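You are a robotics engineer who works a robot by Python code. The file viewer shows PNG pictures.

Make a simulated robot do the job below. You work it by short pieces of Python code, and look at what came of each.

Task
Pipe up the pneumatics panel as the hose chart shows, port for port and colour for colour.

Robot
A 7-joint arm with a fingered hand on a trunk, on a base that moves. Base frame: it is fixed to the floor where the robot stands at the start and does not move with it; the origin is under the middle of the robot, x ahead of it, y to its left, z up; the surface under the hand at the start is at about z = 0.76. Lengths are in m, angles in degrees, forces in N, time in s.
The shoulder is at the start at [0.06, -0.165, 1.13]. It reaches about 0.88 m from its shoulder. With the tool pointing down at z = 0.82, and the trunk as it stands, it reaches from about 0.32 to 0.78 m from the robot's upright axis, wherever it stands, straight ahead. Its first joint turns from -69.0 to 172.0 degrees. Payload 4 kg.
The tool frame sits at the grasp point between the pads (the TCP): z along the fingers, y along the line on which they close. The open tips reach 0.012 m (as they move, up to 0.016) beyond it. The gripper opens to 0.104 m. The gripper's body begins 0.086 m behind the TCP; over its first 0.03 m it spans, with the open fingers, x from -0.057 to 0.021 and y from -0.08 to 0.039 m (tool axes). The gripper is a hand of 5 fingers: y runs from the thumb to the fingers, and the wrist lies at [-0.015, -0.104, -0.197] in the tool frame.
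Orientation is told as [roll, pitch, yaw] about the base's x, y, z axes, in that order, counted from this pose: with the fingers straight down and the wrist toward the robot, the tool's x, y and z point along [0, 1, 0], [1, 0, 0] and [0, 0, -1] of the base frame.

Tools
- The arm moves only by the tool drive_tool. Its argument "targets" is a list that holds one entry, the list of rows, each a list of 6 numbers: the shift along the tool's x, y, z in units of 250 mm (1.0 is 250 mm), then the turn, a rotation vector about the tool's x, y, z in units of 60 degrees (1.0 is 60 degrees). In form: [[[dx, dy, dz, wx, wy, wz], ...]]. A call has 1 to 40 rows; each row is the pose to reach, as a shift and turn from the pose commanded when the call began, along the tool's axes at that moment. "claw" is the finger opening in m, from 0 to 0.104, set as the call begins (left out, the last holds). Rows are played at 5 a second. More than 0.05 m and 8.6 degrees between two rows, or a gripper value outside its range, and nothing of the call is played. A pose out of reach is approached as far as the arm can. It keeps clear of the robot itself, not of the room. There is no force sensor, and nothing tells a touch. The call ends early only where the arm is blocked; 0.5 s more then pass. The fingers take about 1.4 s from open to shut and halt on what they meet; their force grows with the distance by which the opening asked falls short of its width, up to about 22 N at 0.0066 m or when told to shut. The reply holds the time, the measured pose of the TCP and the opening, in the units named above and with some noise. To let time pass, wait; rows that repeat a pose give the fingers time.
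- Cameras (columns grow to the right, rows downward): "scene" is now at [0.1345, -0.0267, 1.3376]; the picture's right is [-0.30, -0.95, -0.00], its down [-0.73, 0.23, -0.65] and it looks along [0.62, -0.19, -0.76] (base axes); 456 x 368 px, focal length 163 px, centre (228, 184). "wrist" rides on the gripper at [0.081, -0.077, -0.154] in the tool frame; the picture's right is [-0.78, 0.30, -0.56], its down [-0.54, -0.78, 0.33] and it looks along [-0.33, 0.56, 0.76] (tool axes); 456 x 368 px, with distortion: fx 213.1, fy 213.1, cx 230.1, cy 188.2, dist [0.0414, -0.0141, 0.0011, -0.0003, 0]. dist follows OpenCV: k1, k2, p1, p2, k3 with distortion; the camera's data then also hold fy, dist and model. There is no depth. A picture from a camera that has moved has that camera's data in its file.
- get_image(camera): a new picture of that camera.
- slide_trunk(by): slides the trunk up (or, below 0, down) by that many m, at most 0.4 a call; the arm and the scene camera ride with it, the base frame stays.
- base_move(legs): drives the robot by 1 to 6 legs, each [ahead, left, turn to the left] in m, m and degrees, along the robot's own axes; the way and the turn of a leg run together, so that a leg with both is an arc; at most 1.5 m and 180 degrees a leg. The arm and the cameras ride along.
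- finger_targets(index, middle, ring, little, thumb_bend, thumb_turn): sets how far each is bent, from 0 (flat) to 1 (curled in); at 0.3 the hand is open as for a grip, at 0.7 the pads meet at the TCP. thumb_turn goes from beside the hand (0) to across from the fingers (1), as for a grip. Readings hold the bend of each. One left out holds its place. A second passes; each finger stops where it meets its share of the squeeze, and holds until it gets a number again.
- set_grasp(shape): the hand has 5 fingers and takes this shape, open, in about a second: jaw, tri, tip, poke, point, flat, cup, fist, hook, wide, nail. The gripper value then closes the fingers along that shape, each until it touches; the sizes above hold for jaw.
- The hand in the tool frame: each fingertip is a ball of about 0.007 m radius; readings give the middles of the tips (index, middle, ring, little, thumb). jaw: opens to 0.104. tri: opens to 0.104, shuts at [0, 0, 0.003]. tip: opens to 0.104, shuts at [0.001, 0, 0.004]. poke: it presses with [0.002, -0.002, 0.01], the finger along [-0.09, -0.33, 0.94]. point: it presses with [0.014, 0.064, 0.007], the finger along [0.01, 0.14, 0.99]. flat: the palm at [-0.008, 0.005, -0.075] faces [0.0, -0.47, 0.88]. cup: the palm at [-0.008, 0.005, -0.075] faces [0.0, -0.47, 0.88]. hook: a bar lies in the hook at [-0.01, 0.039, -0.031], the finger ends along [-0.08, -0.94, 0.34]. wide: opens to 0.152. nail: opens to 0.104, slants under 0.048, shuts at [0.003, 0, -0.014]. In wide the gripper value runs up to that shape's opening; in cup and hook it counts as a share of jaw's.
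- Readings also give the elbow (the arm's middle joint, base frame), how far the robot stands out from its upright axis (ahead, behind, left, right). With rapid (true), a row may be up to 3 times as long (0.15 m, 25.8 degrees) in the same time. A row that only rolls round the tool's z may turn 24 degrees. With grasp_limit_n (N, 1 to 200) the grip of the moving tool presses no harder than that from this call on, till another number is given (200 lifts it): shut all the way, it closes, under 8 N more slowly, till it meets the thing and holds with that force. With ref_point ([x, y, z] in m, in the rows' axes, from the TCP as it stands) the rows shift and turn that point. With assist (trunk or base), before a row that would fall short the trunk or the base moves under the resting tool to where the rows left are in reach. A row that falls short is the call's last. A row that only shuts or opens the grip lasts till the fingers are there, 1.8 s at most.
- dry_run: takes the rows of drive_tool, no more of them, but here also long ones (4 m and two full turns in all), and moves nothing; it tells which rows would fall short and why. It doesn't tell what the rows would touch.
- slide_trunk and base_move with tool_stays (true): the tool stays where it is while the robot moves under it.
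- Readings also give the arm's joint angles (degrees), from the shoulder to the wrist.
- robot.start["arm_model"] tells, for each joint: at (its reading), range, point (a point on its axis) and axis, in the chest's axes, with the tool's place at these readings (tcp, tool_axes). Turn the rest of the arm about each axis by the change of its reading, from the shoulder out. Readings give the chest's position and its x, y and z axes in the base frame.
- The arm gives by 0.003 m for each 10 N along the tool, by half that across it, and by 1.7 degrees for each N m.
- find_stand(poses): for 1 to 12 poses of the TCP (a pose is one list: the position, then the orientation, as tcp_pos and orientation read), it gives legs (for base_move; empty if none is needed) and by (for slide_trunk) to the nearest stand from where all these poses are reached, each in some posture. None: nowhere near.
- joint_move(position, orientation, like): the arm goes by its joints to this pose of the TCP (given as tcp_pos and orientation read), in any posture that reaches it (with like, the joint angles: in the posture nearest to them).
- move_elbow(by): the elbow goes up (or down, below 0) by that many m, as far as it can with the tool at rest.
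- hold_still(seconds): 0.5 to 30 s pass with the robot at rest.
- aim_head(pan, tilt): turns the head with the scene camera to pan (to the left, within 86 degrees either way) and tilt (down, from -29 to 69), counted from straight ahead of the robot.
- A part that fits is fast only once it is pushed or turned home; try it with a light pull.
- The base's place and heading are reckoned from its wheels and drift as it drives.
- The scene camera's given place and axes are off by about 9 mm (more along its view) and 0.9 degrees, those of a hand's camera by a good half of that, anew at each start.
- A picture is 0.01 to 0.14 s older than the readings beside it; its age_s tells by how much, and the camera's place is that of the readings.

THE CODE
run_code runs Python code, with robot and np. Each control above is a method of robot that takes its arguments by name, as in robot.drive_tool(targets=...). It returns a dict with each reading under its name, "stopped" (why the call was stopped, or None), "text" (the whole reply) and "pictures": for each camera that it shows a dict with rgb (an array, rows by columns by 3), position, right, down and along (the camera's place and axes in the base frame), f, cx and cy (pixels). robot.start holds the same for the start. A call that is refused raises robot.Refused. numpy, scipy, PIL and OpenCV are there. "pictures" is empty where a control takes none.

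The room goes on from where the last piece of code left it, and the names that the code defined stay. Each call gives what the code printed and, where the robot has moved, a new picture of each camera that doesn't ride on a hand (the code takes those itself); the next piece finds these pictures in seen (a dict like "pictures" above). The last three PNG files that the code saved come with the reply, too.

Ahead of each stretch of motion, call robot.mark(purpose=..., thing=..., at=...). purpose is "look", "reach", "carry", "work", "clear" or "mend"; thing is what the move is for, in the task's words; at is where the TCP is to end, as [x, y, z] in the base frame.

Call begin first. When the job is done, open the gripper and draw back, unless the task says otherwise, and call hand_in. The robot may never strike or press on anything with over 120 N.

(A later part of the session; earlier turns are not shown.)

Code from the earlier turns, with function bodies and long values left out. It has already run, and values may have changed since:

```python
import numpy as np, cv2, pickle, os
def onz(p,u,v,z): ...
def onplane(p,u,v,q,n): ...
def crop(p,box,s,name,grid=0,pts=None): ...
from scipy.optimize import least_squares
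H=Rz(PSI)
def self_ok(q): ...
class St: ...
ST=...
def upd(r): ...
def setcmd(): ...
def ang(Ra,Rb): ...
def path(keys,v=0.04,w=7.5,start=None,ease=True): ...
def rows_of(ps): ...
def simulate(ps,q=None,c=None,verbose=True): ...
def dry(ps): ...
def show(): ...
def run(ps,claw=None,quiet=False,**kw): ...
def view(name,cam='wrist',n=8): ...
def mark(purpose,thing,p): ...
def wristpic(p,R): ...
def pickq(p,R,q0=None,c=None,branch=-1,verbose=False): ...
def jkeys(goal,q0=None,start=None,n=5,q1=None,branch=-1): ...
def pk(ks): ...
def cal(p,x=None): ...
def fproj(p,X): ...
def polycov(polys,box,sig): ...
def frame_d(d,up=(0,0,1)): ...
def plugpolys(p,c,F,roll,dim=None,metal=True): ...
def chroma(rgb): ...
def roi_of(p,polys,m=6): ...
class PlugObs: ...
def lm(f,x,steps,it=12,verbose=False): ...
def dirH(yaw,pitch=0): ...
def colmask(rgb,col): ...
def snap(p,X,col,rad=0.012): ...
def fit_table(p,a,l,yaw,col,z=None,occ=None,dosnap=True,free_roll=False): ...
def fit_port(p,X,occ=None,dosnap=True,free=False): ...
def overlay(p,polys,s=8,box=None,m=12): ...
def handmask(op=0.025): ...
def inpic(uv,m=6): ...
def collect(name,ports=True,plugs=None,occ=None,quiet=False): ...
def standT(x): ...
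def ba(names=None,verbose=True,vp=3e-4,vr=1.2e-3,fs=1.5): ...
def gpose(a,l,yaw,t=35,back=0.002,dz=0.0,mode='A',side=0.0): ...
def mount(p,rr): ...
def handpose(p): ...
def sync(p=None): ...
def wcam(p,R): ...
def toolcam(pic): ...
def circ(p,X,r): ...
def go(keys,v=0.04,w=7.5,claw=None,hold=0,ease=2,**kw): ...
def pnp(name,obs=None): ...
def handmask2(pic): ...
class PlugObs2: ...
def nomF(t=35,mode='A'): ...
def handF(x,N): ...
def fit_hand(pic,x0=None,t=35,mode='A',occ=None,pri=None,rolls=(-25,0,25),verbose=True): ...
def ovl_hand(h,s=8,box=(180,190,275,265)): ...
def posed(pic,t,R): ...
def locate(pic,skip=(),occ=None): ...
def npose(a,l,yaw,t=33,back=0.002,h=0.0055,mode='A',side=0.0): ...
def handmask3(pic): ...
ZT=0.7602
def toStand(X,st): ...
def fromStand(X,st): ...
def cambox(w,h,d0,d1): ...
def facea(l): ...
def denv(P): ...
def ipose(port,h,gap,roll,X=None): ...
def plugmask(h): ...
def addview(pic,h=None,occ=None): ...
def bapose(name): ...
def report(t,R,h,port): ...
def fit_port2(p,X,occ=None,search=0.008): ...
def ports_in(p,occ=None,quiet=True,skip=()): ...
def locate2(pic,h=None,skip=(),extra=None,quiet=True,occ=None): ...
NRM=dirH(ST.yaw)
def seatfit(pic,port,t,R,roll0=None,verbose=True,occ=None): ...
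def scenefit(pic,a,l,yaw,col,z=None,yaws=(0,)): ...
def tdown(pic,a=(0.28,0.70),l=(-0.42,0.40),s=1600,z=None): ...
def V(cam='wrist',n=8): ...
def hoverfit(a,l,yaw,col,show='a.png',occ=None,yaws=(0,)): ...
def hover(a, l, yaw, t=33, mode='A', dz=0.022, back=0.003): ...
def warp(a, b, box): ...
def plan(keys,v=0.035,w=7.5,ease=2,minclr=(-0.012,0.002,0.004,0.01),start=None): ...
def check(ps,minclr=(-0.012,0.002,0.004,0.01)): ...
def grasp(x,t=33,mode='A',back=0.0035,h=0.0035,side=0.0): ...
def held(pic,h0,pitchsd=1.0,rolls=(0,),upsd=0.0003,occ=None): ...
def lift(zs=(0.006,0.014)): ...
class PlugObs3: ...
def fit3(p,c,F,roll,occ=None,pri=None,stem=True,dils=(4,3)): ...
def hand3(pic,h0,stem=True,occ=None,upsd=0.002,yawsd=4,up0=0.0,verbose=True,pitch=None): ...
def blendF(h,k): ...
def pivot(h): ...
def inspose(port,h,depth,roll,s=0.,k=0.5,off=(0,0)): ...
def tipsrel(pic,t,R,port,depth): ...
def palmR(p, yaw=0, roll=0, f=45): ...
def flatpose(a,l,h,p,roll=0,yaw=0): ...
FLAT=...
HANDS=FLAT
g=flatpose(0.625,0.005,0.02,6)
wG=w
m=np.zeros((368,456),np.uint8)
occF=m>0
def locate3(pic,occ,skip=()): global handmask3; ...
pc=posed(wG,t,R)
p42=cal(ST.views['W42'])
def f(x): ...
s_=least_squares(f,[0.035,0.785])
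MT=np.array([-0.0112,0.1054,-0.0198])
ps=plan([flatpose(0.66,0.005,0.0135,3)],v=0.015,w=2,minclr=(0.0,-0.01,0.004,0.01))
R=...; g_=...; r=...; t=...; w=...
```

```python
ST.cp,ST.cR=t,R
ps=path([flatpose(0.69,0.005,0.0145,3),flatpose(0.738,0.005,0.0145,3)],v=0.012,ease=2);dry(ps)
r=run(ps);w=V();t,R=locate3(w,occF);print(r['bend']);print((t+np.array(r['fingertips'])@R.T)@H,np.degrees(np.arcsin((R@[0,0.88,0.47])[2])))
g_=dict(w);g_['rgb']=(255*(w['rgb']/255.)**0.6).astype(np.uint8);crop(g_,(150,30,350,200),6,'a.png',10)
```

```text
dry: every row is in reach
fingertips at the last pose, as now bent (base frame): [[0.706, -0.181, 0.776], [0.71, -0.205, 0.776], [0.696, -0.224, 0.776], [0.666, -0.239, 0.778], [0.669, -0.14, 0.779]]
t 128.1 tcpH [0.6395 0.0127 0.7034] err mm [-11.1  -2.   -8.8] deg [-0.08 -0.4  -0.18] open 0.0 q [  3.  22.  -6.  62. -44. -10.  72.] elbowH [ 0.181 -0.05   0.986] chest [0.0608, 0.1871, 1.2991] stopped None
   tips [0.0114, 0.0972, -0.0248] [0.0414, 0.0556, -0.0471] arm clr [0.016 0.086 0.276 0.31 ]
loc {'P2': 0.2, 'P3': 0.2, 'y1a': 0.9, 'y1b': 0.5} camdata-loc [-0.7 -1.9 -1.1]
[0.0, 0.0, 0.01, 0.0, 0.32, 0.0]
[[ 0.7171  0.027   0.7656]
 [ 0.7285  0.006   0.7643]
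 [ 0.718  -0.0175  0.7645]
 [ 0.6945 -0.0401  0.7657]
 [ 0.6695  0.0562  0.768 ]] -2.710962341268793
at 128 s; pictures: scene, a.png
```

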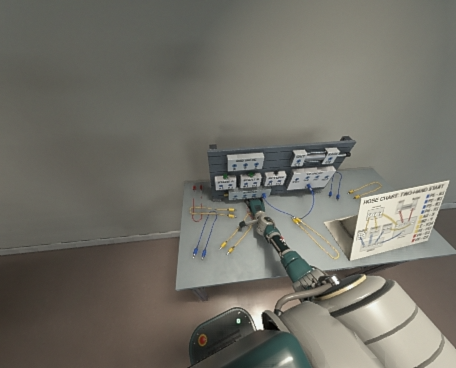

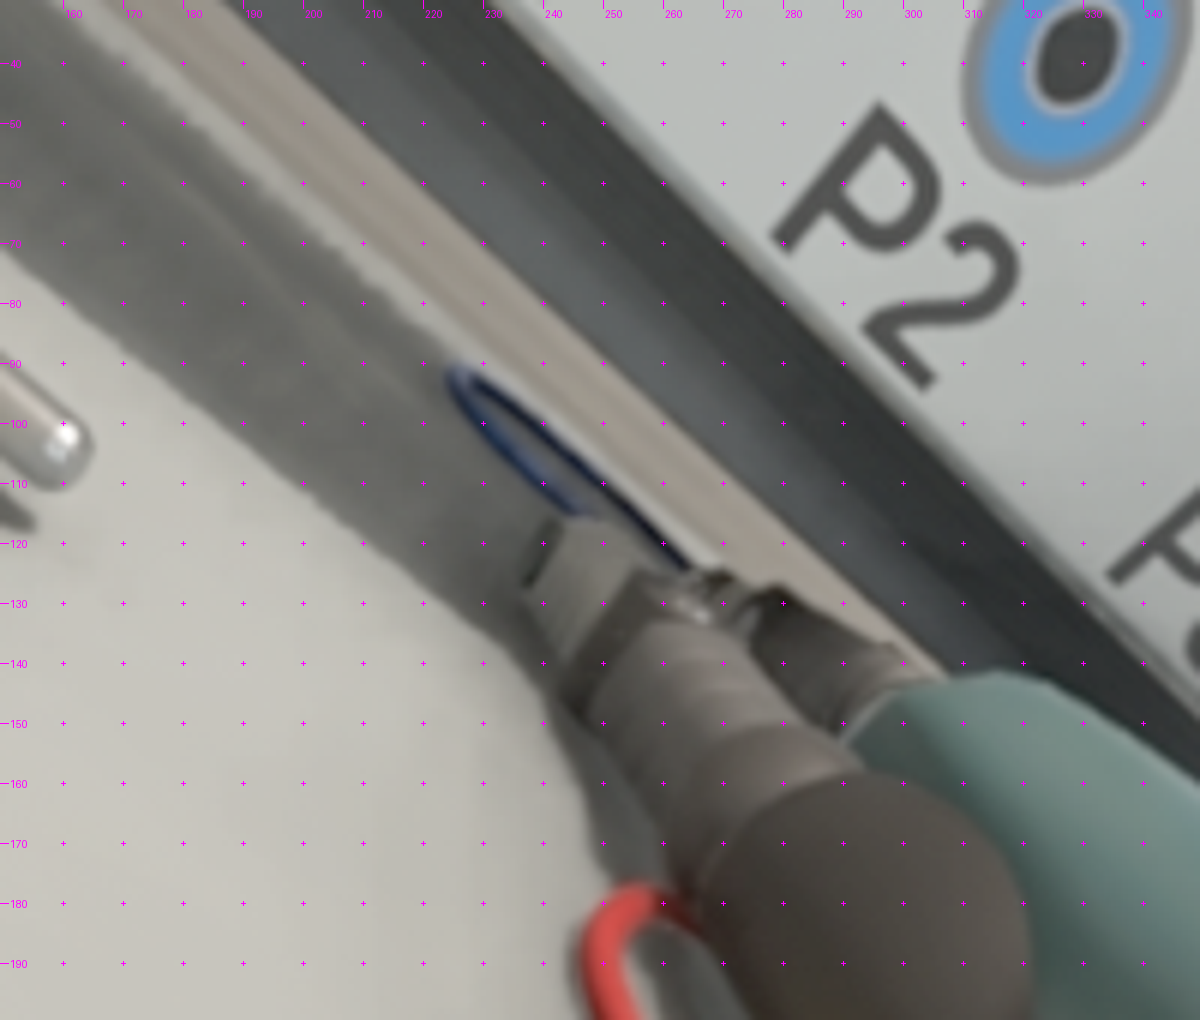

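```python
import inspect
import glob,re,os
fs=sorted(glob.glob('/workdir/lib*.py'),key=lambda s:int(re.findall(r'(\d+)\.py',s)[0]))
print([(os.path.basename(f),os.path.getsize(f)) for f in fs])
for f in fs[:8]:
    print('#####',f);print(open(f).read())
```

```text
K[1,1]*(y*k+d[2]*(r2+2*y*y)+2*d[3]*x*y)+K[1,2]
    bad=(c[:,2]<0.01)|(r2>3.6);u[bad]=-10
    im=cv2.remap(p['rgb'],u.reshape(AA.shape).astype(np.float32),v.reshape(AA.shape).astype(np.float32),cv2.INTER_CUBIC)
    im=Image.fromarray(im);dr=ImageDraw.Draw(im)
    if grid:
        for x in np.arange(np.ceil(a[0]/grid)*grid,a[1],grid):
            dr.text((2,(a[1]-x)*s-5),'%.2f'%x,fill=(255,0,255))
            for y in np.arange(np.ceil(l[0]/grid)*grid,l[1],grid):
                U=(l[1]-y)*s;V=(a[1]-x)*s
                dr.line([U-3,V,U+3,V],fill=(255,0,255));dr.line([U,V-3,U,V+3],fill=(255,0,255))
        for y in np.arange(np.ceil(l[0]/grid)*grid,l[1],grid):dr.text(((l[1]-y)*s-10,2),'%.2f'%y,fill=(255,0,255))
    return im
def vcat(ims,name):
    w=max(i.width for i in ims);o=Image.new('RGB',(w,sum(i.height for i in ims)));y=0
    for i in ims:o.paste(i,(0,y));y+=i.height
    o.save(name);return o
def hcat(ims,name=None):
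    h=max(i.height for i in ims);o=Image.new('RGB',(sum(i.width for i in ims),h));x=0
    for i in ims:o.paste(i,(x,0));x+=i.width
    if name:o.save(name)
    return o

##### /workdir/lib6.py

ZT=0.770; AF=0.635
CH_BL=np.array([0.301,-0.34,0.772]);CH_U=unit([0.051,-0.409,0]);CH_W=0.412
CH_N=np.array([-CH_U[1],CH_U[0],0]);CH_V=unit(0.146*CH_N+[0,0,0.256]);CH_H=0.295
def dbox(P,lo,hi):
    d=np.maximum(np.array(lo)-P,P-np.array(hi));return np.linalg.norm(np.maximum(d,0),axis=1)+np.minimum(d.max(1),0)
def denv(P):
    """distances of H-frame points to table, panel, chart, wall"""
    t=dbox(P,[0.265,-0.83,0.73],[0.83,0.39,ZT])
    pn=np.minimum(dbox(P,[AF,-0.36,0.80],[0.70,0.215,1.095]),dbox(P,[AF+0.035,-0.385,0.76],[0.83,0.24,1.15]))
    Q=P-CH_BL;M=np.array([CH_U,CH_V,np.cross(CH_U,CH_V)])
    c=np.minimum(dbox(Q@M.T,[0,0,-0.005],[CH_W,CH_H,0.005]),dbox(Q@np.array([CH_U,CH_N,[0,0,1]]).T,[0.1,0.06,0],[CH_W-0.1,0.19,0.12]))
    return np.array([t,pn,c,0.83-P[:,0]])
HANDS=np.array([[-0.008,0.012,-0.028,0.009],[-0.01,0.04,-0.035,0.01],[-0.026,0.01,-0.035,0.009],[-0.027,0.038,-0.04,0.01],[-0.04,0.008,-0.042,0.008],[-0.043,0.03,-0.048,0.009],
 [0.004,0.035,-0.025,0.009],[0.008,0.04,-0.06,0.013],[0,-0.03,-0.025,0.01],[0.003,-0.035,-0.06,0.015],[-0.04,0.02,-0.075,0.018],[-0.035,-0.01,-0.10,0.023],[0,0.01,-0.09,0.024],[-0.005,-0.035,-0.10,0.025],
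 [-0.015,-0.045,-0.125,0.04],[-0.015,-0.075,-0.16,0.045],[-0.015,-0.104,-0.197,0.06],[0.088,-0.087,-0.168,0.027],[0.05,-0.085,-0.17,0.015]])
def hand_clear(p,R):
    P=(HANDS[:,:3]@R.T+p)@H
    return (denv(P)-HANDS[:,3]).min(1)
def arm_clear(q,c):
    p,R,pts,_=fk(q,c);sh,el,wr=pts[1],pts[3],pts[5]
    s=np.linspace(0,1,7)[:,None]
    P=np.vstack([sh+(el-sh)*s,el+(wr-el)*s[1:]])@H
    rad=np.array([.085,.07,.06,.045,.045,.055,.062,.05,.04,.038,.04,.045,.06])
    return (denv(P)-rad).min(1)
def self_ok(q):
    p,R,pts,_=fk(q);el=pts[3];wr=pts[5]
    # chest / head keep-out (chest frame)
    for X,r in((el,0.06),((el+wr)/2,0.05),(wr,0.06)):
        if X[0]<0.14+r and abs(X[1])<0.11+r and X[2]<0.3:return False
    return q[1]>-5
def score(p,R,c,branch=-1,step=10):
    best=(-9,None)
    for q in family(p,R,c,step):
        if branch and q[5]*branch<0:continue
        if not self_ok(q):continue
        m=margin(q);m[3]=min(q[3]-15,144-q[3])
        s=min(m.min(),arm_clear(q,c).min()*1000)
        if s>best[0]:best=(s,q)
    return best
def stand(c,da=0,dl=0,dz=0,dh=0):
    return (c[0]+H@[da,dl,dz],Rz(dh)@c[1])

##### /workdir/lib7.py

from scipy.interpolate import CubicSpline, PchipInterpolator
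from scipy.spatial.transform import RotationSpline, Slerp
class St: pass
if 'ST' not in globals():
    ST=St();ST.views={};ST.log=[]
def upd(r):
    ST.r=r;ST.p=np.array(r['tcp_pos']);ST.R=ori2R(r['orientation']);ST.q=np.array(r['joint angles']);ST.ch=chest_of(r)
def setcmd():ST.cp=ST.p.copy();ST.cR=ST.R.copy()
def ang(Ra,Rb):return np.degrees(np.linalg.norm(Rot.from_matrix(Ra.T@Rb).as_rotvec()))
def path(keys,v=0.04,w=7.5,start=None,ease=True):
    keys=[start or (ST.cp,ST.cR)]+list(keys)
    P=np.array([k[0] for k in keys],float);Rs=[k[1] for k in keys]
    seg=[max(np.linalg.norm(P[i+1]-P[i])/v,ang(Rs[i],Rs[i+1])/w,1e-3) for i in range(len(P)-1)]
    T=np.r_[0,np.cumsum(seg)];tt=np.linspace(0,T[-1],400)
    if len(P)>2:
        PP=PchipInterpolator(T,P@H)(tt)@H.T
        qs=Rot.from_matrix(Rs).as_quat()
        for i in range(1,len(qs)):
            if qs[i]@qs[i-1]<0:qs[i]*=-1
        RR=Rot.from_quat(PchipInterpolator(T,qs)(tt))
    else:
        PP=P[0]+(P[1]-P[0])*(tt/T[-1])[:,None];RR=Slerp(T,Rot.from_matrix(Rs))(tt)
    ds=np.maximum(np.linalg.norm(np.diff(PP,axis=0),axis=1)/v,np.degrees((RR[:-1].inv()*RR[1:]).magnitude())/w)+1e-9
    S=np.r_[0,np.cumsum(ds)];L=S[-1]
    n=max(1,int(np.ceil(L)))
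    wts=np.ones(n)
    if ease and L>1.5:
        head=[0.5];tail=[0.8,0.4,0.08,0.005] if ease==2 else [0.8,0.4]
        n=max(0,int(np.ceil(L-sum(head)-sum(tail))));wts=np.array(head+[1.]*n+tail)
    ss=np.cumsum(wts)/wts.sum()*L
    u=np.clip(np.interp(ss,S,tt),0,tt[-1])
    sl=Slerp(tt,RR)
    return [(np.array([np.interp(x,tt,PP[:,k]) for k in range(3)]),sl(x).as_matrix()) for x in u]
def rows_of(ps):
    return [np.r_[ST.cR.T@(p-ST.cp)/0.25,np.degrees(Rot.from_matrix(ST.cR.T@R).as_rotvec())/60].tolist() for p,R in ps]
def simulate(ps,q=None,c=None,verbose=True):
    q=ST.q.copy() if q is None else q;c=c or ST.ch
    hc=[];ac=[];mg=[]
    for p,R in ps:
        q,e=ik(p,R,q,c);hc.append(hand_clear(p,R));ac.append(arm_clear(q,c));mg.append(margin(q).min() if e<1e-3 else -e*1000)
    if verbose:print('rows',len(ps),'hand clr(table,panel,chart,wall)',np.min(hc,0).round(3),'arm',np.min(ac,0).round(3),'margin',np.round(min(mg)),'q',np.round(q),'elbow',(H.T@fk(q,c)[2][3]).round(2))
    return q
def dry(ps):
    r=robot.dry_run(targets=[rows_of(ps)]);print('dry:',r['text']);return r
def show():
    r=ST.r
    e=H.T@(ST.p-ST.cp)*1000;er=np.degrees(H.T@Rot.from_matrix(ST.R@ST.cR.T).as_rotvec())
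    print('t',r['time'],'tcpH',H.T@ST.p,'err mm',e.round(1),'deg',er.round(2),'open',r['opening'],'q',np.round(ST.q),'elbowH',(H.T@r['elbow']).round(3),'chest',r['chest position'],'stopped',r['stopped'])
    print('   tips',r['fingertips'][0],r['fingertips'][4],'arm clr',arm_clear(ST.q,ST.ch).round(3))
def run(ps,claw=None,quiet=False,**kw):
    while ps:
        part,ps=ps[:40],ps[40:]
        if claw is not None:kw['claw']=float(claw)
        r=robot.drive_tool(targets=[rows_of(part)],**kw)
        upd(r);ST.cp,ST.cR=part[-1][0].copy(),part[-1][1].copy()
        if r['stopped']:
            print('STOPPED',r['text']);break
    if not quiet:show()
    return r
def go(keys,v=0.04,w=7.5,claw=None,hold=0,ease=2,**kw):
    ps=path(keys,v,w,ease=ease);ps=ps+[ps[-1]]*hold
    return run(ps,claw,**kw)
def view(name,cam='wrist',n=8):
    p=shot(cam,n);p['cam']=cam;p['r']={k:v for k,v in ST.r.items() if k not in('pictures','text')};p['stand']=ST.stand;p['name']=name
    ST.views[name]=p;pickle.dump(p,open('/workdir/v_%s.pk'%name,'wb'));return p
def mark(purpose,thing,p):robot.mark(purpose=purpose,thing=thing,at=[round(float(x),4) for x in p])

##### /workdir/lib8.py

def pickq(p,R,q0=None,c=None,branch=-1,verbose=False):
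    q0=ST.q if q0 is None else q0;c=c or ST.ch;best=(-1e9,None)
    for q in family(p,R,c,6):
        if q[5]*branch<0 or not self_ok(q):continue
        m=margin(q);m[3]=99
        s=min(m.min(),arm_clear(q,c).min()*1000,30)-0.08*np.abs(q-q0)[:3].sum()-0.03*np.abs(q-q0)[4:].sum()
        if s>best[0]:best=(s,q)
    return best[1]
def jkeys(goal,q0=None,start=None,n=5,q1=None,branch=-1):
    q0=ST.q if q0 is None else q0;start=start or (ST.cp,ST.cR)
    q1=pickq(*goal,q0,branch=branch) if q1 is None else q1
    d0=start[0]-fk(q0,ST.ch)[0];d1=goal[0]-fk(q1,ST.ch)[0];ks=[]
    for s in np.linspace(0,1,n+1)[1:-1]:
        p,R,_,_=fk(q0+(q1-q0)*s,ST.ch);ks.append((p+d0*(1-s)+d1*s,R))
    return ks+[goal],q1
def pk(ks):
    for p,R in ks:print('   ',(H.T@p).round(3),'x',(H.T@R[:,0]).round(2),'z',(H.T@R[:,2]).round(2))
at 128 s; pictures: none, as the robot has not moved
```

```python
txt=''.join('#### %s\n%s\n'%(os.path.basename(f),open(f).read()) for f in fs[8:])
print(len(txt),[os.path.basename(f) for f in fs])
L=txt.split('\n');k=0;cur=''
for l in L:
    if len(cur)+len(l)>13000:
        open('/workdir/all%d.txt'%k,'w').write(cur);k+=1;cur=''
    cur+=l+'\n'
open('/workdir/all%d.txt'%k,'w').write(cur);print(k)
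open('/workdir/first.txt','w').write(''.join('#### %s\n%s\n'%(os.path.basename(f),open(f).read()) for f in fs[:5]))
```

```text
31713 ['lib1.py', 'lib2.py', 'lib3.py', 'lib4.py', 'lib5.py', 'lib6.py', 'lib7.py', 'lib8.py', 'lib9.py', 'lib10.py', 'lib11.py', 'lib12.py', 'lib13.py', 'lib15.py', 'lib16.py', 'lib17.py', 'lib18.py', 'lib19.py', 'lib20.py', 'lib21.py', 'lib22.py', 'lib23.py']
2
at 128 s; pictures: none, as the robot has not moved
```

View /workdir/first.txt

```text
     1	#### lib1.py
     2	
     3	import numpy as np, cv2, pickle, os
     4	from PIL import Image, ImageDraw
     5	from scipy.spatial.transform import Rotation as Rot
     6	np.set_printoptions(precision=4,suppress=True,linewidth=160)
     7	R0=np.array([[0,1,0],[1,0,0],[0,0,-1.]]).T
     8	def ori2R(o): return Rot.from_euler('xyz',o,degrees=True).as_matrix()@R0
     9	def R2ori(R): return Rot.from_matrix(R@R0.T).as_euler('xyz',degrees=True)
    10	def unit(v):
    11	    v=np.asarray(v,float); return v/np.linalg.norm(v)
    12	def camR(p): return np.array([p['right'],p['down'],p['along']]).T
    13	def Kd(p):
    14	    K=np.array([[p['f'],0,p['cx']],[0,p.get('fy',p['f']),p['cy']],[0,0,1.]])
    15	    d=np.array(p.get('dist',np.zeros(5)),float)
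    16	    return K,d
    17	def ray(p,u,v):
    18	    K,d=Kd(p)
    19	    x=cv2.undistortPoints(np.array([[[u,v]]],float),K,d)[0,0]
    20	    return unit(camR(p)@np.array([x[0],x[1],1.]))
    21	def onz(p,u,v,z):
    22	    r=ray(p,u,v); o=np.array(p['position']); return o+r*(z-o[2])/r[2]
    23	def onplane(p,u,v,q,n):
    24	    r=ray(p,u,v); o=np.array(p['position']); return o+r*np.dot(np.array(q)-o,n)/np.dot(r,n)
    25	def proj(p,X):
    26	    X=np.atleast_2d(np.array(X,float)); K,d=Kd(p)
    27	    c=(X-np.array(p['position']))@camR(p)
    28	    return cv2.projectPoints(c,np.zeros(3),np.zeros(3),K,d)[0][:,0,:].squeeze()
    29	def tri(obs):
    30	    A=np.zeros((3,3));b=np.zeros(3)
    31	    for p,u,v in obs:
    32	        r=ray(p,u,v);M=np.eye(3)-np.outer(r,r);A+=M;b+=M@np.array(p['position'])
    33	    X=np.linalg.solve(A,b)
    34	    return X,[np.round(proj(p,X)-[u,v],2) for p,u,v in obs]
    35	def crop(p,box,s,name,grid=0,pts=None):
    36	    rgb=p['rgb'] if isinstance(p,dict) else p
    37	    x0,y0,x1,y1=box
    38	    im=Image.fromarray(rgb).crop(box).resize((int((x1-x0)*s),int((y1-y0)*s)),Image.BICUBIC)
    39	    d=ImageDraw.Draw(im)
    40	    if grid:
    41	        for x in range((x0//grid+1)*grid,x1,grid):
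    42	            X=(x+.5-x0)*s; d.line([X,0,X,8],fill=(255,0,255)); d.text((X+2,8),str(x),fill=(255,0,255))
    43	            for y in range((y0//grid+1)*grid,y1,grid):
    44	                Y=(y+.5-y0)*s; d.line([X-2,Y,X+2,Y],fill=(255,0,255)); d.line([X,Y-2,X,Y+2],fill=(255,0,255))
    45	        for y in range((y0//grid+1)*grid,y1,grid):
    46	            Y=(y+.5-y0)*s; d.line([0,Y,8,Y],fill=(255,0,255)); d.text((10,Y-5),str(y),fill=(255,0,255))
    47	    if pts is not None:
    48	        for q in np.atleast_2d(pts):
    49	            X=(q[0]+.5-x0)*s;Y=(q[1]+.5-y0)*s
    50	            d.ellipse([X-3,Y-3,X+3,Y+3],outline=(0,255,0))
    51	    if name: im.save(name)
    52	    return im
    53	
    54	#### lib2.py
    55	
    56	from scipy.optimize import least_squares
    57	AM=robot.start['arm_model']
    58	Q0=np.array(AM['at']);QR=np.array(AM['range']);PT=np.array(AM['point']);AX=np.array([unit(a) for a in AM['axis']])
    59	TCP0=np.array(AM['tcp']);TR0=Rot.from_matrix(np.array(AM['tool_axes']).T).as_matrix()
    60	def rotm(ax,a):
    61	    K=np.array([[0,-ax[2],ax[1]],[ax[2],0,-ax[0]],[-ax[1],ax[0],0]]);return np.eye(3)+np.sin(a)*K+(1-np.cos(a))*K@K
    62	def fk(q,chest=None):
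    63	    R=np.eye(3);t=np.zeros(3);pts=[];axs=[]
    64	    for i in range(7):
    65	        pts.append(R@PT[i]+t);axs.append(R@AX[i])
    66	        Ri=rotm(AX[i],np.radians(q[i]-Q0[i]))
    67	        t=R@(PT[i]-Ri@PT[i])+t;R=R@Ri
    68	    p=R@TCP0+t;Rt=R@TR0;pts=np.array(pts);axs=np.array(axs)
    69	    if chest is not None:
    70	        cp,cR=chest;p=cR@p+cp;Rt=cR@Rt;pts=pts@cR.T+cp;axs=axs@cR.T
    71	    return p,Rt,pts,axs
    72	def chest_of(r): return np.array(r['chest position']),Rot.from_matrix(np.array(r['chest axes']).T).as_matrix()
    73	def ik(p,R,q,chest,it=60,lim=True):
    74	    q=np.array(q,float)
    75	    for k in range(it):
    76	        pp,RR,pts,axs=fk(q,chest)
    77	        e=np.r_[p-pp,0.3*Rot.from_matrix(R@RR.T).as_rotvec()]
    78	        if np.linalg.norm(e)<2e-4:break
    79	        J=np.vstack([np.cross(axs,pp-pts).T,0.3*axs.T])
    80	        dq=J.T@np.linalg.solve(J@J.T+1e-4*np.eye(6),e)
    81	        m=np.abs(dq).max()
    82	        if m>0.3:dq*=0.3/m
    83	        q=q+np.degrees(dq)
    84	        if lim:q=np.clip(q,QR[:,0],QR[:,1])
    85	    return q,np.linalg.norm(e)
    86	def margin(q): return np.minimum(q-QR[:,0],QR[:,1]-q)
    87	def allik(p,R,chest,n=40,seed=0):
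    88	    rs=np.random.RandomState(seed);out=[]
    89	    for i in range(n):
    90	        q,e=ik(p,R,QR[:,0]+rs.rand(7)*(QR[:,1]-QR[:,0]),chest)
    91	        if e<1e-3:out.append(q)
    92	    return out
    93	def Rz(a): return Rot.from_euler('z',a,degrees=True).as_matrix()
    94	def Rx(a): return Rot.from_euler('x',a,degrees=True).as_matrix()
    95	def Ry(a): return Rot.from_euler('y',a,degrees=True).as_matrix()
    96	def plugR(yaw,t,roll=0,pitch=0):
    97	    # tool axes for a plug that points along yaw (pitch up), hand leaning back by t, rolled round the plug
    98	    t=np.radians(t)
    99	    R=np.array([[np.cos(t),0,np.sin(t)],[0,-1,0],[np.sin(t),0,-np.cos(t)]]).T
   100	    return Rz(yaw)@Ry(-pitch)@Rx(roll)@R
   101	
   102	#### lib3.py
   103	
   104	def plugRB(yaw,t,roll=0,pitch=0):
   105	    t=np.radians(t)
   106	    R=np.array([[-np.cos(t),0,-np.sin(t)],[0,1,0],[np.sin(t),0,-np.cos(t)]]).T
   107	    return Rz(yaw)@Ry(-pitch)@Rx(roll)@R
   108	def caps(q,ch):
   109	    p,R,pts,axs=fk(q,ch)
   110	    sh=pts[1];el=pts[3];wr=pts[5]
   111	    return [(sh,el,0.06),(el,wr,0.05),(wr,p+R@[-0.015,-0.02,-0.09],0.045),(p+R@[-0.015,-0.02,-0.09],p+R@[0,0,-0.03],0.04),(p+R@[0.081,-0.077,-0.154],wr,0.025)]
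   112	def drawarm(pic,q,ch,s=1):
   113	    im=pic['rgb'].copy();ov=im.copy()
   114	    for a,b,r in caps(q,ch):
   115	        for f in np.linspace(0,1,20):
   116	            X=a+(b-a)*f;c=(X-pic['position'])@camR(pic)
   117	            if c[2]>0.03:
   118	                uv=proj(pic,X);cv2.circle(ov,(int(uv[0]),int(uv[1])),int(r/c[2]*pic['f']),(255,120,0),-1)
   119	    return cv2.addWeighted(im,0.5,ov,0.5,0)
   120	
   121	#### lib4.py
   122	
   123	# closed-form-ish family of postures: swivel sweep with numeric polish
   124	SH=PT[1];EL=PT[3];WR=PT[5]
   125	def family(p,R,chest,step=8):
   126	    """all postures (elbow swivel sweep, both wrist branches); returns list of q"""
   127	    cp,cR=chest
   128	    p=cR.T@(np.array(p)-cp);R=cR.T@R
   129	    Rrel=R@TR0.T
   130	    w=p+Rrel@(WR-TCP0)
   131	    d=np.linalg.norm(w-SH)
   132	    # elbow angle
   133	    qs=np.linspace(2,144,143)
   134	    ds=np.array([np.linalg.norm(rotm(AX[3],np.radians(x-Q0[3]))@(WR-EL)+EL-SH) for x in qs]) if 'ds' not in family.__dict__ else family.ds
   135	    family.ds=ds
   136	    i0=np.argmax(ds)
   137	    if d>ds[i0] or d<ds[-1]:return []
   138	    q4=np.interp(d,ds[i0:][::-1],qs[i0:][::-1])
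   139	    R4=rotm(AX[3],np.radians(q4-Q0[3]))
   140	    w0=R4@(WR-EL)+EL-SH
   141	    a=unit(w0);b=unit(w-SH)
   142	    ax=np.cross(a,b);Ra=rotm(unit(ax),np.arctan2(np.linalg.norm(ax),a@b))
   143	    out=[]
   144	    for s in np.arange(0,360,step):
   145	        Rs=rotm(b,np.radians(s))@Ra
   146	        for sh in dec3(Rs,AX[0],AX[1],AX[2]):
   147	            q123=(Q0[:3]+sh+180)%360-180
   148	            if (q123<QR[:3,0]).any() or (q123>QR[:3,1]).any():continue
   149	            for wr in dec3((Rs@R4).T@Rrel,AX[4],AX[5],AX[6]):
   150	                q567=(Q0[4:]+wr+180)%360-180
   151	                q=np.r_[q123,q4,q567]
   152	                if margin(q).min()>=0:out.append(q)
   153	    return out
   154	def dec3(R,a1,a2,a3):
   155	    v=R@a3
   156	    # a1.(R2 a3)=a1.v
   157	    A=a1@a3-(a1@a2)*(a2@a3);B=a1@np.cross(a2,a3);C=a1@v-(a1@a2)*(a2@a3)
   158	    h=np.hypot(A,B)
   159	    if abs(C)>h:return []
   160	    out=[]
   161	    for sg in(1,-1):
   162	        t2=np.arctan2(B,A)+sg*np.arccos(C/h)
   163	        R2=rotm(a2,t2);u=R2@a3
   164	        up=u-a1*(a1@u);vp=v-a1*(a1@v)
   165	        t1=np.arctan2(a1@np.cross(up,vp),up@vp)
   166	        R3=R2.T@rotm(a1,t1).T@R
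   167	        t3=np.arctan2(a3@np.array([R3[2,1]-R3[1,2],R3[0,2]-R3[2,0],R3[1,0]-R3[0,1]])/2,(np.trace(R3)-1)/2)
   168	        out.append(np.degrees([t1,t2,t3]))
   169	    return out
   170	
   171	#### lib5.py
   172	
   173	def topdown(p,z=0.772,a=(0.2,0.9),l=(-1.0,0.5),s=900,Hm=None,grid=0.1):
   174	    Hm=H if Hm is None else Hm
   175	    A=np.arange(a[1],a[0],-1/s);L=np.arange(l[1],l[0],-1/s)
   176	    LL,AA=np.meshgrid(L,A)
   177	    X=np.stack([AA,LL,np.full_like(AA,z)],-1).reshape(-1,3)@Hm.T
   178	    c=(X-p['position'])@camR(p);K,d=Kd(p)
   179	    zz=np.maximum(c[:,2],1e-3);x=c[:,0]/zz;y=c[:,1]/zz;r2=x*x+y*y
   180	    k=1+d[0]*r2+d[1]*r2*r2
   181	    u=K[0,0]*(x*k+2*d[2]*x*y+d[3]*(r2+2*x*x))+K[0,2];v=K[1,1]*(y*k+d[2]*(r2+2*y*y)+2*d[3]*x*y)+K[1,2]
   182	    bad=(c[:,2]<0.01)|(r2>3.6);u[bad]=-10
   183	    im=cv2.remap(p['rgb'],u.reshape(AA.shape).astype(np.float32),v.reshape(AA.shape).astype(np.float32),cv2.INTER_CUBIC)
   184	    im=Image.fromarray(im);dr=ImageDraw.Draw(im)
   185	    if grid:
   186	        for x in np.arange(np.ceil(a[0]/grid)*grid,a[1],grid):
   187	            dr.text((2,(a[1]-x)*s-5),'%.2f'%x,fill=(255,0,255))
   188	            for y in np.arange(np.ceil(l[0]/grid)*grid,l[1],grid):
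   189	                U=(l[1]-y)*s;V=(a[1]-x)*s
   190	                dr.line([U-3,V,U+3,V],fill=(255,0,255));dr.line([U,V-3,U,V+3],fill=(255,0,255))
   191	        for y in np.arange(np.ceil(l[0]/grid)*grid,l[1],grid):dr.text(((l[1]-y)*s-10,2),'%.2f'%y,fill=(255,0,255))
   192	    return im
   193	def vcat(ims,name):
   194	    w=max(i.width for i in ims);o=Image.new('RGB',(w,sum(i.height for i in ims)));y=0
   195	    for i in ims:o.paste(i,(0,y));y+=i.height
   196	    o.save(name);return o
   197	def hcat(ims,name=None):
   198	    h=max(i.height for i in ims);o=Image.new('RGB',(sum(i.width for i in ims),h));x=0
   199	    for i in ims:o.paste(i,(x,0));x+=i.width
   200	    if name:o.save(name)
   201	    return o
   202	
   203	
```

View /workdir/all0.txt

```text
     1	#### lib9.py
     2	
     3	from scipy.ndimage import gaussian_filter
     4	if not hasattr(ST,'cal'):
     5	    ST.cal={'wrist':np.zeros(6),'scene':np.zeros(6)};ST.obs={};ST.pts={};ST.standoff={}
     6	    ST.dim=dict(L=0.030,R=0.008,stem=0.016,rs=0.0033);ST.sig={'wrist':0.9,'scene':0.6};ST.ring=np.array([0.0033,0.0042,0.0075,0.009])
     7	def cal(p,x=None):
     8	    """picture with the calibrated camera pose (current odometry frame of its own stand)"""
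     9	    x=ST.cal[p['cam']] if x is None else x
    10	    R=Rot.from_matrix(camR(p)).as_matrix();o=dict(p)
    11	    o['position']=np.array(p['position'])+R@x[:3];R=R@Rot.from_rotvec(x[3:]).as_matrix()
    12	    o['right'],o['down'],o['along']=R.T
    13	    return o
    14	def fproj(p,X):
    15	    c=(np.atleast_2d(X)-p['position'])@camR(p);K,d=Kd(p)
    16	    x=c[:,0]/c[:,2];y=c[:,1]/c[:,2];r2=x*x+y*y;k=1+d[0]*r2+d[1]*r2*r2
    17	    return np.stack([K[0,0]*(x*k+2*d[2]*x*y+d[3]*(r2+2*x*x))+K[0,2],K[1,1]*(y*k+d[2]*(r2+2*y*y)+2*d[3]*x*y)+K[1,2]],-1)
    18	SS=8
    19	def polycov(polys,box,sig):
    20	    x0,y0,x1,y1=box;h,w=y1-y0,x1-x0
    21	    lab=np.zeros((h*SS,w*SS),np.uint8)
    22	    for i,P in polys:
    23	        Q=np.round(((P-[x0,y0]+0.5)*SS-0.5)*16).astype(np.int32)
    24	        cv2.fillConvexPoly(lab,Q,int(i),8,4)
    25	    out={}
    26	    for i in sorted(set(i for i,_ in polys)):
    27	        m=cv2.resize((lab==i).astype(np.float32),(w,h),interpolation=cv2.INTER_AREA)
    28	        out[i]=cv2.GaussianBlur(m,(0,0),sig) if sig>0 else m
    29	    return out
    30	def frame_d(d,up=(0,0,1)):
    31	    d=unit(d);l=unit(np.cross(up,d));return np.array([d,l,np.cross(d,l)]).T
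    32	def plugpolys(p,c,F,roll,dim=None,metal=True):
    33	    dim=dim or ST.dim;L=dim['L'];Rr=dim['R']
    34	    a=np.radians(roll+np.arange(6)*60);ring=np.outer(np.cos(a),F[:,1])*Rr+np.outer(np.sin(a),F[:,2])*Rr
    35	    fr=c+F[:,0]*L/2+ring;bk=c-F[:,0]*L/2+ring;o=p['position'];pf=fproj(p,fr);pb=fproj(p,bk)
    36	    body=[]
    37	    for i in range(6):
    38	        j=(i+1)%6;n=ring[i]+ring[j]
    39	        if n@(o-fr[i])>0:body.append((i+1,np.array([pf[i],pf[j],pb[j],pb[i]])))
    40	    fv=F[:,0]@(o-fr[0])>0;bv=F[:,0]@(o-bk[0])<0
    41	    if fv:body.append((7,pf))
    42	    if bv:body.append((8,pb))
    43	    if not metal:return body
    44	    b=np.radians(np.arange(12)*30);u=np.outer(np.cos(b),F[:,1])+np.outer(np.sin(b),F[:,2])
    45	    rs=dim['rs'];sl=dim['stem']
    46	    S=np.vstack([c+F[:,0]*(L/2+x)+u*r for x,r in((0,rs),(sl-rs,rs),(sl-rs*0.5,rs*0.87),(sl-rs*0.13,rs*0.5),(sl,0))])
    47	    T=np.vstack([c-F[:,0]*(L/2+x)+u*r for x,r in((0,0.004),(0.011,0.0027))])
    48	    hull=lambda X:cv2.convexHull(fproj(p,X).astype(np.float32))[:,0,:].astype(float)
    49	    st=[(9,hull(S))];fe=[(10,hull(T))]
    50	    return (st if not fv else [])+(fe if not bv else [])+body+(st if fv else [])+(fe if bv else [])
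    51	def chroma(rgb):
    52	    x=rgb.astype(float);return np.stack([x[...,0]-x[...,1],x[...,2]-(x[...,0]+x[...,1])/2],-1)
    53	def roi_of(p,polys,m=6):
    54	    P=np.vstack([q for _,q in polys]);lo=np.floor(P.min(0)).astype(int)-m;hi=np.ceil(P.max(0)).astype(int)+m
    55	    return (max(lo[0],0),max(lo[1],0),min(hi[0],456),min(hi[1],368))
    56	class PlugObs:
    57	    def __init__(s,p,c,F,roll=0,occ=None,dil=3,wl=0.25):
    58	        s.p=p;pl=plugpolys(p,c,F,roll,metal=False);s.box=roi_of(p,pl,8);x0,y0,x1,y1=s.box
    59	        m=sum(polycov(pl,s.box,0).values())>0.1
    60	        s.mask=cv2.dilate(m.astype(np.uint8),cv2.getStructuringElement(cv2.MORPH_ELLIPSE,(2*dil+1,2*dil+1)))>0
    61	        if occ is not None:s.mask&=~occ[y0:y1,x0:x1]
    62	        im=p['rgb'][y0:y1,x0:x1];s.Y=chroma(im)[s.mask];s.sig=ST.sigc[p['cam']]
    63	    def res(s,c,F,roll,dim=None,sig=None):
    64	        cov=polycov(plugpolys(s.p,c,F,roll,dim),s.box,sig or s.sig)
    65	        B=[v[s.mask] for k,v in cov.items() if k<=8]
    66	        if not B:return (s.Y-s.Y.mean(0)).ravel()
    67	        tot=sum(B);A=np.stack([np.ones_like(tot),tot]+B,1)
    68	        reg=np.diag([0,0]+[0.15]*len(B))
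    69	        w=np.linalg.solve(A.T@A+reg+1e-9*np.eye(A.shape[1]),A.T@s.Y)
    70	        return (s.Y-A@w).ravel()
    71	def lm(f,x,steps,it=12,verbose=False):
    72	    x=np.array(x,float);steps=np.array(steps,float);r=f(x);lam=1e-3
    73	    for k in range(it):
    74	        J=np.stack([(f(x+np.eye(len(x))[i]*steps[i])-f(x-np.eye(len(x))[i]*steps[i]))/2 for i in range(len(x))],1)
    75	        A=J.T@J;g=J.T@r;ok=False
    76	        for tries in range(6):
    77	            dx=-np.linalg.solve(A+lam*np.diag(np.diag(A))+1e-9*np.eye(len(x)),g);r2=f(x+dx*steps)
    78	            if r2@r2<r@r:x=x+dx*steps;r=r2;lam=max(lam/5,1e-6);ok=True;break
    79	            lam*=8
    80	        if not ok or np.abs(dx).max()<0.05:break
    81	    return x,r,np.sqrt(np.diag(np.linalg.inv(A+1e-9*np.eye(len(x)))))*steps
    82	def dirH(yaw,pitch=0):
    83	    y,q=np.radians([yaw,pitch]);return H@np.array([np.cos(y)*np.cos(q),np.sin(y)*np.cos(q),np.sin(q)])
    84	def colmask(rgb,col):
    85	    x=rgb.astype(float);r,g,b=x[...,0],x[...,1],x[...,2];s=x.sum(-1)+40
    86	    v={'b':(b-(r+g)/2)/s*1.3,'y':(np.minimum(r,g*1.2)-b)/s,'r':(r-np.maximum(g,b))/s*0.9-np.abs(g-b)/s}[col]
    87	    return v
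    88	def snap(p,X,col,rad=0.012):
    89	    """pixel of the coloured blob nearest to where X projects"""
    90	    uv=fproj(p,X)[0];dep=(X-p['position'])@p['along'];k=p['f']/dep
    91	    v=gaussian_filter(np.clip(colmask(p['rgb'],col),0,0.25),max(0.006*k,0.8))
    92	    yy,xx=np.mgrid[0:368,0:456];v=v*np.exp(-((xx-uv[0])**2+(yy-uv[1])**2)/(2*(2.5*rad*k)**2))*(np.hypot(xx-uv[0],yy-uv[1])<1.6*rad*k+2)
    93	    j,i=np.unravel_index(np.argmax(v),v.shape);return np.array([i,j],float)
    94	def fit_table(p,a,l,yaw,col,z=None,occ=None,dosnap=True,free_roll=False):
    95	    """plug lying on the bench: returns a,l,yaw (H frame), centre pixel, rms"""
    96	    z=ST.zp if z is None else z;X=H@[a,l,z]
    97	    if dosnap:X=onz(p,*snap(p,X,col),z)
    98	    x=np.r_[(H.T@X)[:2],yaw,0]
    99	    for dil in(4,3,2):
   100	        o=PlugObs(p,H@[x[0],x[1],z],frame_d(dirH(x[2])),x[3],occ,dil)
   101	        x,r,sd=lm(lambda x:np.r_[o.res(H@[x[0],x[1],z],frame_d(dirH(x[2])),x[3]),x[3]*(0.3 if free_roll else 30)],x,[3e-4,3e-4,1,3])
   102	    return x,fproj(p,H@[x[0],x[1],z])[0],np.sqrt(np.mean(r**2))
   103	def fit_port(p,X,occ=None,dosnap=True,free=False):
   104	    n=H[:,0];e1=H[:,1];e2=H[:,2]
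   105	    if dosnap:X=onplane(p,*snap(p,X,'b',0.01),X,n)
   106	    b=np.radians(np.arange(40)*9);u=np.outer(np.cos(b),e1)+np.outer(np.sin(b),e2)
   107	    def polys(X,rr):return [(4-i,fproj(p,X+u*rr[3-i])) for i in range(4)]
   108	    for rep in range(2):
   109	        big=[(1,fproj(p,X+u*(ST.ring[3]+0.002)))];box=roi_of(p,big,6);x0,y0,x1,y1=box
   110	        mask=cv2.dilate((polycov(big,box,0)[1]>0.3).astype(np.uint8),np.ones((3,3) if p['cam']=='wrist' else (1,1),np.uint8))>0
   111	        if occ is not None:mask&=~occ[y0:y1,x0:x1]
   112	        Y=p['rgb'][y0:y1,x0:x1].astype(float)[mask]
   113	        def f(x):
   114	            cov=polycov(polys(X+e1*x[0]+e2*x[1],x[2:6] if free else ST.ring),box,x[6] if free else ST.sig[p['cam']])
   115	            A=np.stack([np.ones(mask.sum()),cov[1][mask],cov[3][mask],cov[2][mask]+cov[4][mask]],1)
   116	            w=np.linalg.solve(A.T@A+1e-3*np.eye(4),A.T@Y);return (Y-A@w).ravel()
   117	        x,r,sd=lm(f,np.r_[0,0,ST.ring,ST.sig[p['cam']]] if free else [0,0],[2.5e-4]*6+[0.05] if free else [3e-4,4e-4])
   118	        X=X+e1*x[0]+e2*x[1]
   119	    if free:print(x[2:])
   120	    return X,fproj(p,X)[0],np.sqrt(np.mean(r**2))
   121	def overlay(p,polys,s=8,box=None,m=12):
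   122	    box=box or roi_of(p,polys,m);im=crop(p,tuple(int(v) for v in box),s,None);d=ImageDraw.Draw(im)
   123	    for _,P in polys:
   124	        Q=(P-[box[0],box[1]]+0.5)*s;d.line([tuple(q) for q in Q]+[tuple(Q[0])],fill=(0,255,0),width=1)
   125	    return im
   126	
   127	#### lib10.py
   128	
   129	from scipy.sparse import lil_matrix
   130	BOX={'X':0,'Y':0,'Z':0,'C1':1,'C2':1,'A1':2,'A2':2,'B1':3,'B2':3,'R1':4,'R2':4,'V14':5,'V4':5,'V2':5,'V12':5,'V1':5,'P1':6,'P2':6,'P3':6,'P4':6}
   131	ROWS=[['X','Y','Z'],['C1','C2'],['A1','A2','B1','B2','R1','R2'],['V14','V12'],['V4','V2'],['P1','P2','P3','P4']]
   132	if not hasattr(ST,'p3'):ST.p3={};ST.vn={};ST.fixobs={};ST.yaw=0.
   133	def standT(x):
   134	    c=H@[0.5,0,0];R=Rz(np.degrees(x[2]));return R,c-R@c+np.r_[x[:2],0]
   135	def ba(names=None,verbose=True,vp=3e-4,vr=1.2e-3,fs=1.5):
   136	    names=[n for n in (names or ST.obs) if len(ST.obs[n])]
   137	    pn=sorted(set(k for n in names for k in ST.obs[n])|set(PORTS))
   138	    stands=sorted(set(ST.views[n]['stand'] for n in names)-{ST.stand})
   139	    idx={};x0=[]
   140	    def add(k,v):idx[k]=slice(len(x0),len(x0)+len(v));x0.extend(v)
   141	    add('wrist',ST.cal['wrist']);add('scene',ST.cal['scene']);add('g',[ST.zp,np.mean([X[0] for X in PORTS.values()]),0.]);add('box',np.zeros(7))
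   142	    for s in stands:add(('s',s),ST.standoff.get(s,np.zeros(3)))
   143	    for n in names:add(('v',n),ST.vn.get(n,np.zeros(6)))
   144	    for k in pn:add(k,PORTS[k] if k in PORTS else ST.p3.get(k,[*PL[k][:2],ST.zp] if k in PL else None))
   145	    x0=np.array(x0,float);blocks=[]
   146	    def vres(n):
   147	        p0=ST.views[n];ks=list(ST.obs[n]);U=np.array([ST.obs[n][k] for k in ks]);sg=0.25 if p0['cam']=='wrist' else 0.3
   148	        def f(x):
   149	            p=cal(p0,x[idx[p0['cam']]]+x[idx[('v',n)]]);X=np.array([x[idx[k]] for k in ks])@H.T
   150	            if p0['stand']!=ST.stand:
   151	                R,t=standT(x[idx[('s',p0['stand'])]]);X=X@R.T+t
   152	            e=(fproj(p,X)-U)/sg;m=np.linalg.norm(e,axis=1)[:,None]+1e-9
   153	            return (e/m*fs*np.sqrt(np.log1p((m/fs)**2))).ravel(),e*sg
   154	        return f,ks
   155	    fr={n:vres(n) for n in names}
   156	    for n in names:
   157	        p0=ST.views[n];deps=[]
   158	        for k in fr[n][1]:deps+=[[p0['cam'],('v',n),k]+([('s',p0['stand'])] if p0['stand']!=ST.stand else [])]*2
   159	        blocks.append((lambda x,n=n:fr[n][0](x)[0],deps))
   160	        blocks.append((lambda x,n=n:x[idx[('v',n)]]/([vp]*3+[vr]*3),[[('v',n)]]*6))
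   161	    blocks.append((lambda x:x[idx['wrist']]/([0.004]*3+[0.007]*3),[['wrist']]*6))
   162	    blocks.append((lambda x:x[idx['scene']]/([0.007]*3+[0.012]*3),[['scene']]*6))
   163	    blocks.append((lambda x:x[idx['box']]/0.002,[['box']]*7))
   164	    for s in stands:blocks.append((lambda x,s=s:x[idx[('s',s)]]/[0.01,0.01,0.015],[[('s',s)]]*3))
   165	    for k in pn:
   166	        if k in PORTS:blocks.append((lambda x,k=k:np.array([(x[idx[k]][0]-x[idx['g']][1]+x[idx['g']][2]*x[idx[k]][1]-x[idx['box']][BOX[k]])/1e-4]),[[k,'g','box']]))
   167	        elif k[0] in'byr':blocks.append((lambda x,k=k:np.array([(x[idx[k]][2]-x[idx['g']][0])/3e-4]),[[k,'g']]))
   168	    for row in ROWS:
   169	        for a,b in zip(row,row[1:]):blocks.append((lambda x,a=a,b=b:np.array([(x[idx[a]][2]-x[idx[b]][2])/1e-4]),[[a,b]]))
   170	    for (a,b),(c,d) in[(('X','Y'),('Y','Z')),(('P1','P2'),('P2','P3')),(('P2','P3'),('P3','P4')),(('A1','A2'),('B1','B2')),(('B1','B2'),('R1','R2')),(('V14','V4'),('V2','V12')),(('V4','V1'),('V1','V2'))]:
   171	        blocks.append((lambda x,a=a,b=b,c=c,d=d:np.array([(x[idx[a]][1]-x[idx[b]][1]-x[idx[c]][1]+x[idx[d]][1])/2e-4]),[[a,b,c,d]]))
   172	    for key,(X,uv,sg) in ST.fixobs.items():
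   173	        p0=ST.views[key[0]]
   174	        blocks.append((lambda x,p0=p0,X=X,uv=uv,sg=sg:(fproj(cal(p0,x[idx['wrist']]),X)[0]-uv)/sg,[['wrist']]*2))
   175	    deps=[d for b in blocks for d in b[1]];Sp=lil_matrix((len(deps),len(x0)),dtype=int)
   176	    for i,d in enumerate(deps):
   177	        for k in d:Sp[i,idx[k]]=1
   178	    F=lambda x:np.concatenate([b[0](x) for b in blocks])
   179	    from scipy.optimize._numdiff import approx_derivative,group_columns
   180	    Sp=Sp.tocsc();gr=group_columns(Sp)
   181	    Jf=lambda x:approx_derivative(F,x,method='2-point',abs_step=1e-7,sparsity=(Sp,gr)).toarray()
   182	    s=least_squares(F,x0,Jf,x_scale=1e-3,max_nfev=40,ftol=1e-5);x=s.x
   183	    sd=np.sqrt(np.diag(np.linalg.pinv(s.jac.T@s.jac)))
   184	    ST.cal['wrist']=x[idx['wrist']];ST.cal['scene']=x[idx['scene']];ST.zp=x[idx['g']][0];ST.yaw=np.degrees(x[idx['g']][2])
   185	    for st in stands:ST.standoff[st]=x[idx[('s',st)]]
   186	    for n in names:ST.vn[n]=x[idx[('v',n)]]
   187	    ST.sd={k:sd[idx[k]] for k in pn}
   188	    for k in pn:
   189	        if k in PORTS:PORTS[k]=x[idx[k]].copy()
   190	        else:
   191	            ST.p3[k]=x[idx[k]].copy()
   192	            if k in PL:PL[k]=(x[idx[k]][0],x[idx[k]][1],PL[k][2])
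   193	    if verbose:
   194	        print('cost',round(s.cost,1),'n',len(deps))
   195	        for k in['wrist','scene','g','box']+[('s',st) for st in stands]:print(k,(x[idx[k]]*1000).round(2),'sd',(sd[idx[k]]*1000).round(2))
   196	        for n in names:
   197	            e=fr[n][0](x)[1];m=np.linalg.norm(e,axis=1)
   198	            if verbose>1 or n in names[-5:]:print(n,'med',np.median(m).round(2),'vn',(x[idx[('v',n)]]*1000).round(1),'bad',{k:round(v,1) for k,v in zip(fr[n][1],m) if v>0.8})
   199	
   200	#### lib11.py
   201	
   202	TIP=np.array([0.0008,-0.001,0.0035])   # middle between the pinching tips, tool frame
   203	def gpose(a,l,yaw,t=35,back=0.002,dz=0.0,mode='A',side=0.0):
   204	    R=(plugR if mode=='A' else plugRB)(PSI+yaw,t)
   205	    c=H@[a,l,ST.zp+0.0015+dz]-dirH(yaw)*back+dirH(yaw+90)*side
   206	    return c-R@TIP,R
   207	def sync():setcmd()
   208	def wcam(p,R):
   209	    W=ST.views['W5'];R0_=ori2R(W['r']['orientation']);p0=np.array(W['r']['tcp_pos'])
   210	    o=dict(W);o['position']=p+R@R0_.T@(W['position']-p0)
   211	    for k in('right','down','along'):o[k]=R@R0_.T@W[k]
   212	    return cal(o)
   213	
   214	#### lib12.py
   215	
   216	def handpose(p):
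   217	    R=Rot.from_matrix(camR(p)).as_matrix()@Rot.from_rotvec(ST.M[3:]).as_matrix().T
   218	    return np.array(p['position'])-R@ST.M[:3],R
   219	def sync(p=None):
   220	    p=p or robot.get_image(camera='wrist')['pictures']['wrist']
   221	    ST.cp,ST.cR=handpose(p)
   222	def wcam(p,R):
   223	    o=dict(ST.views['W7']);o['position']=p+R@ST.M[:3];o['right'],o['down'],o['along']=(R@Rot.from_rotvec(ST.M[3:]).as_matrix()).T
   224	    return cal(o)
   225	
```

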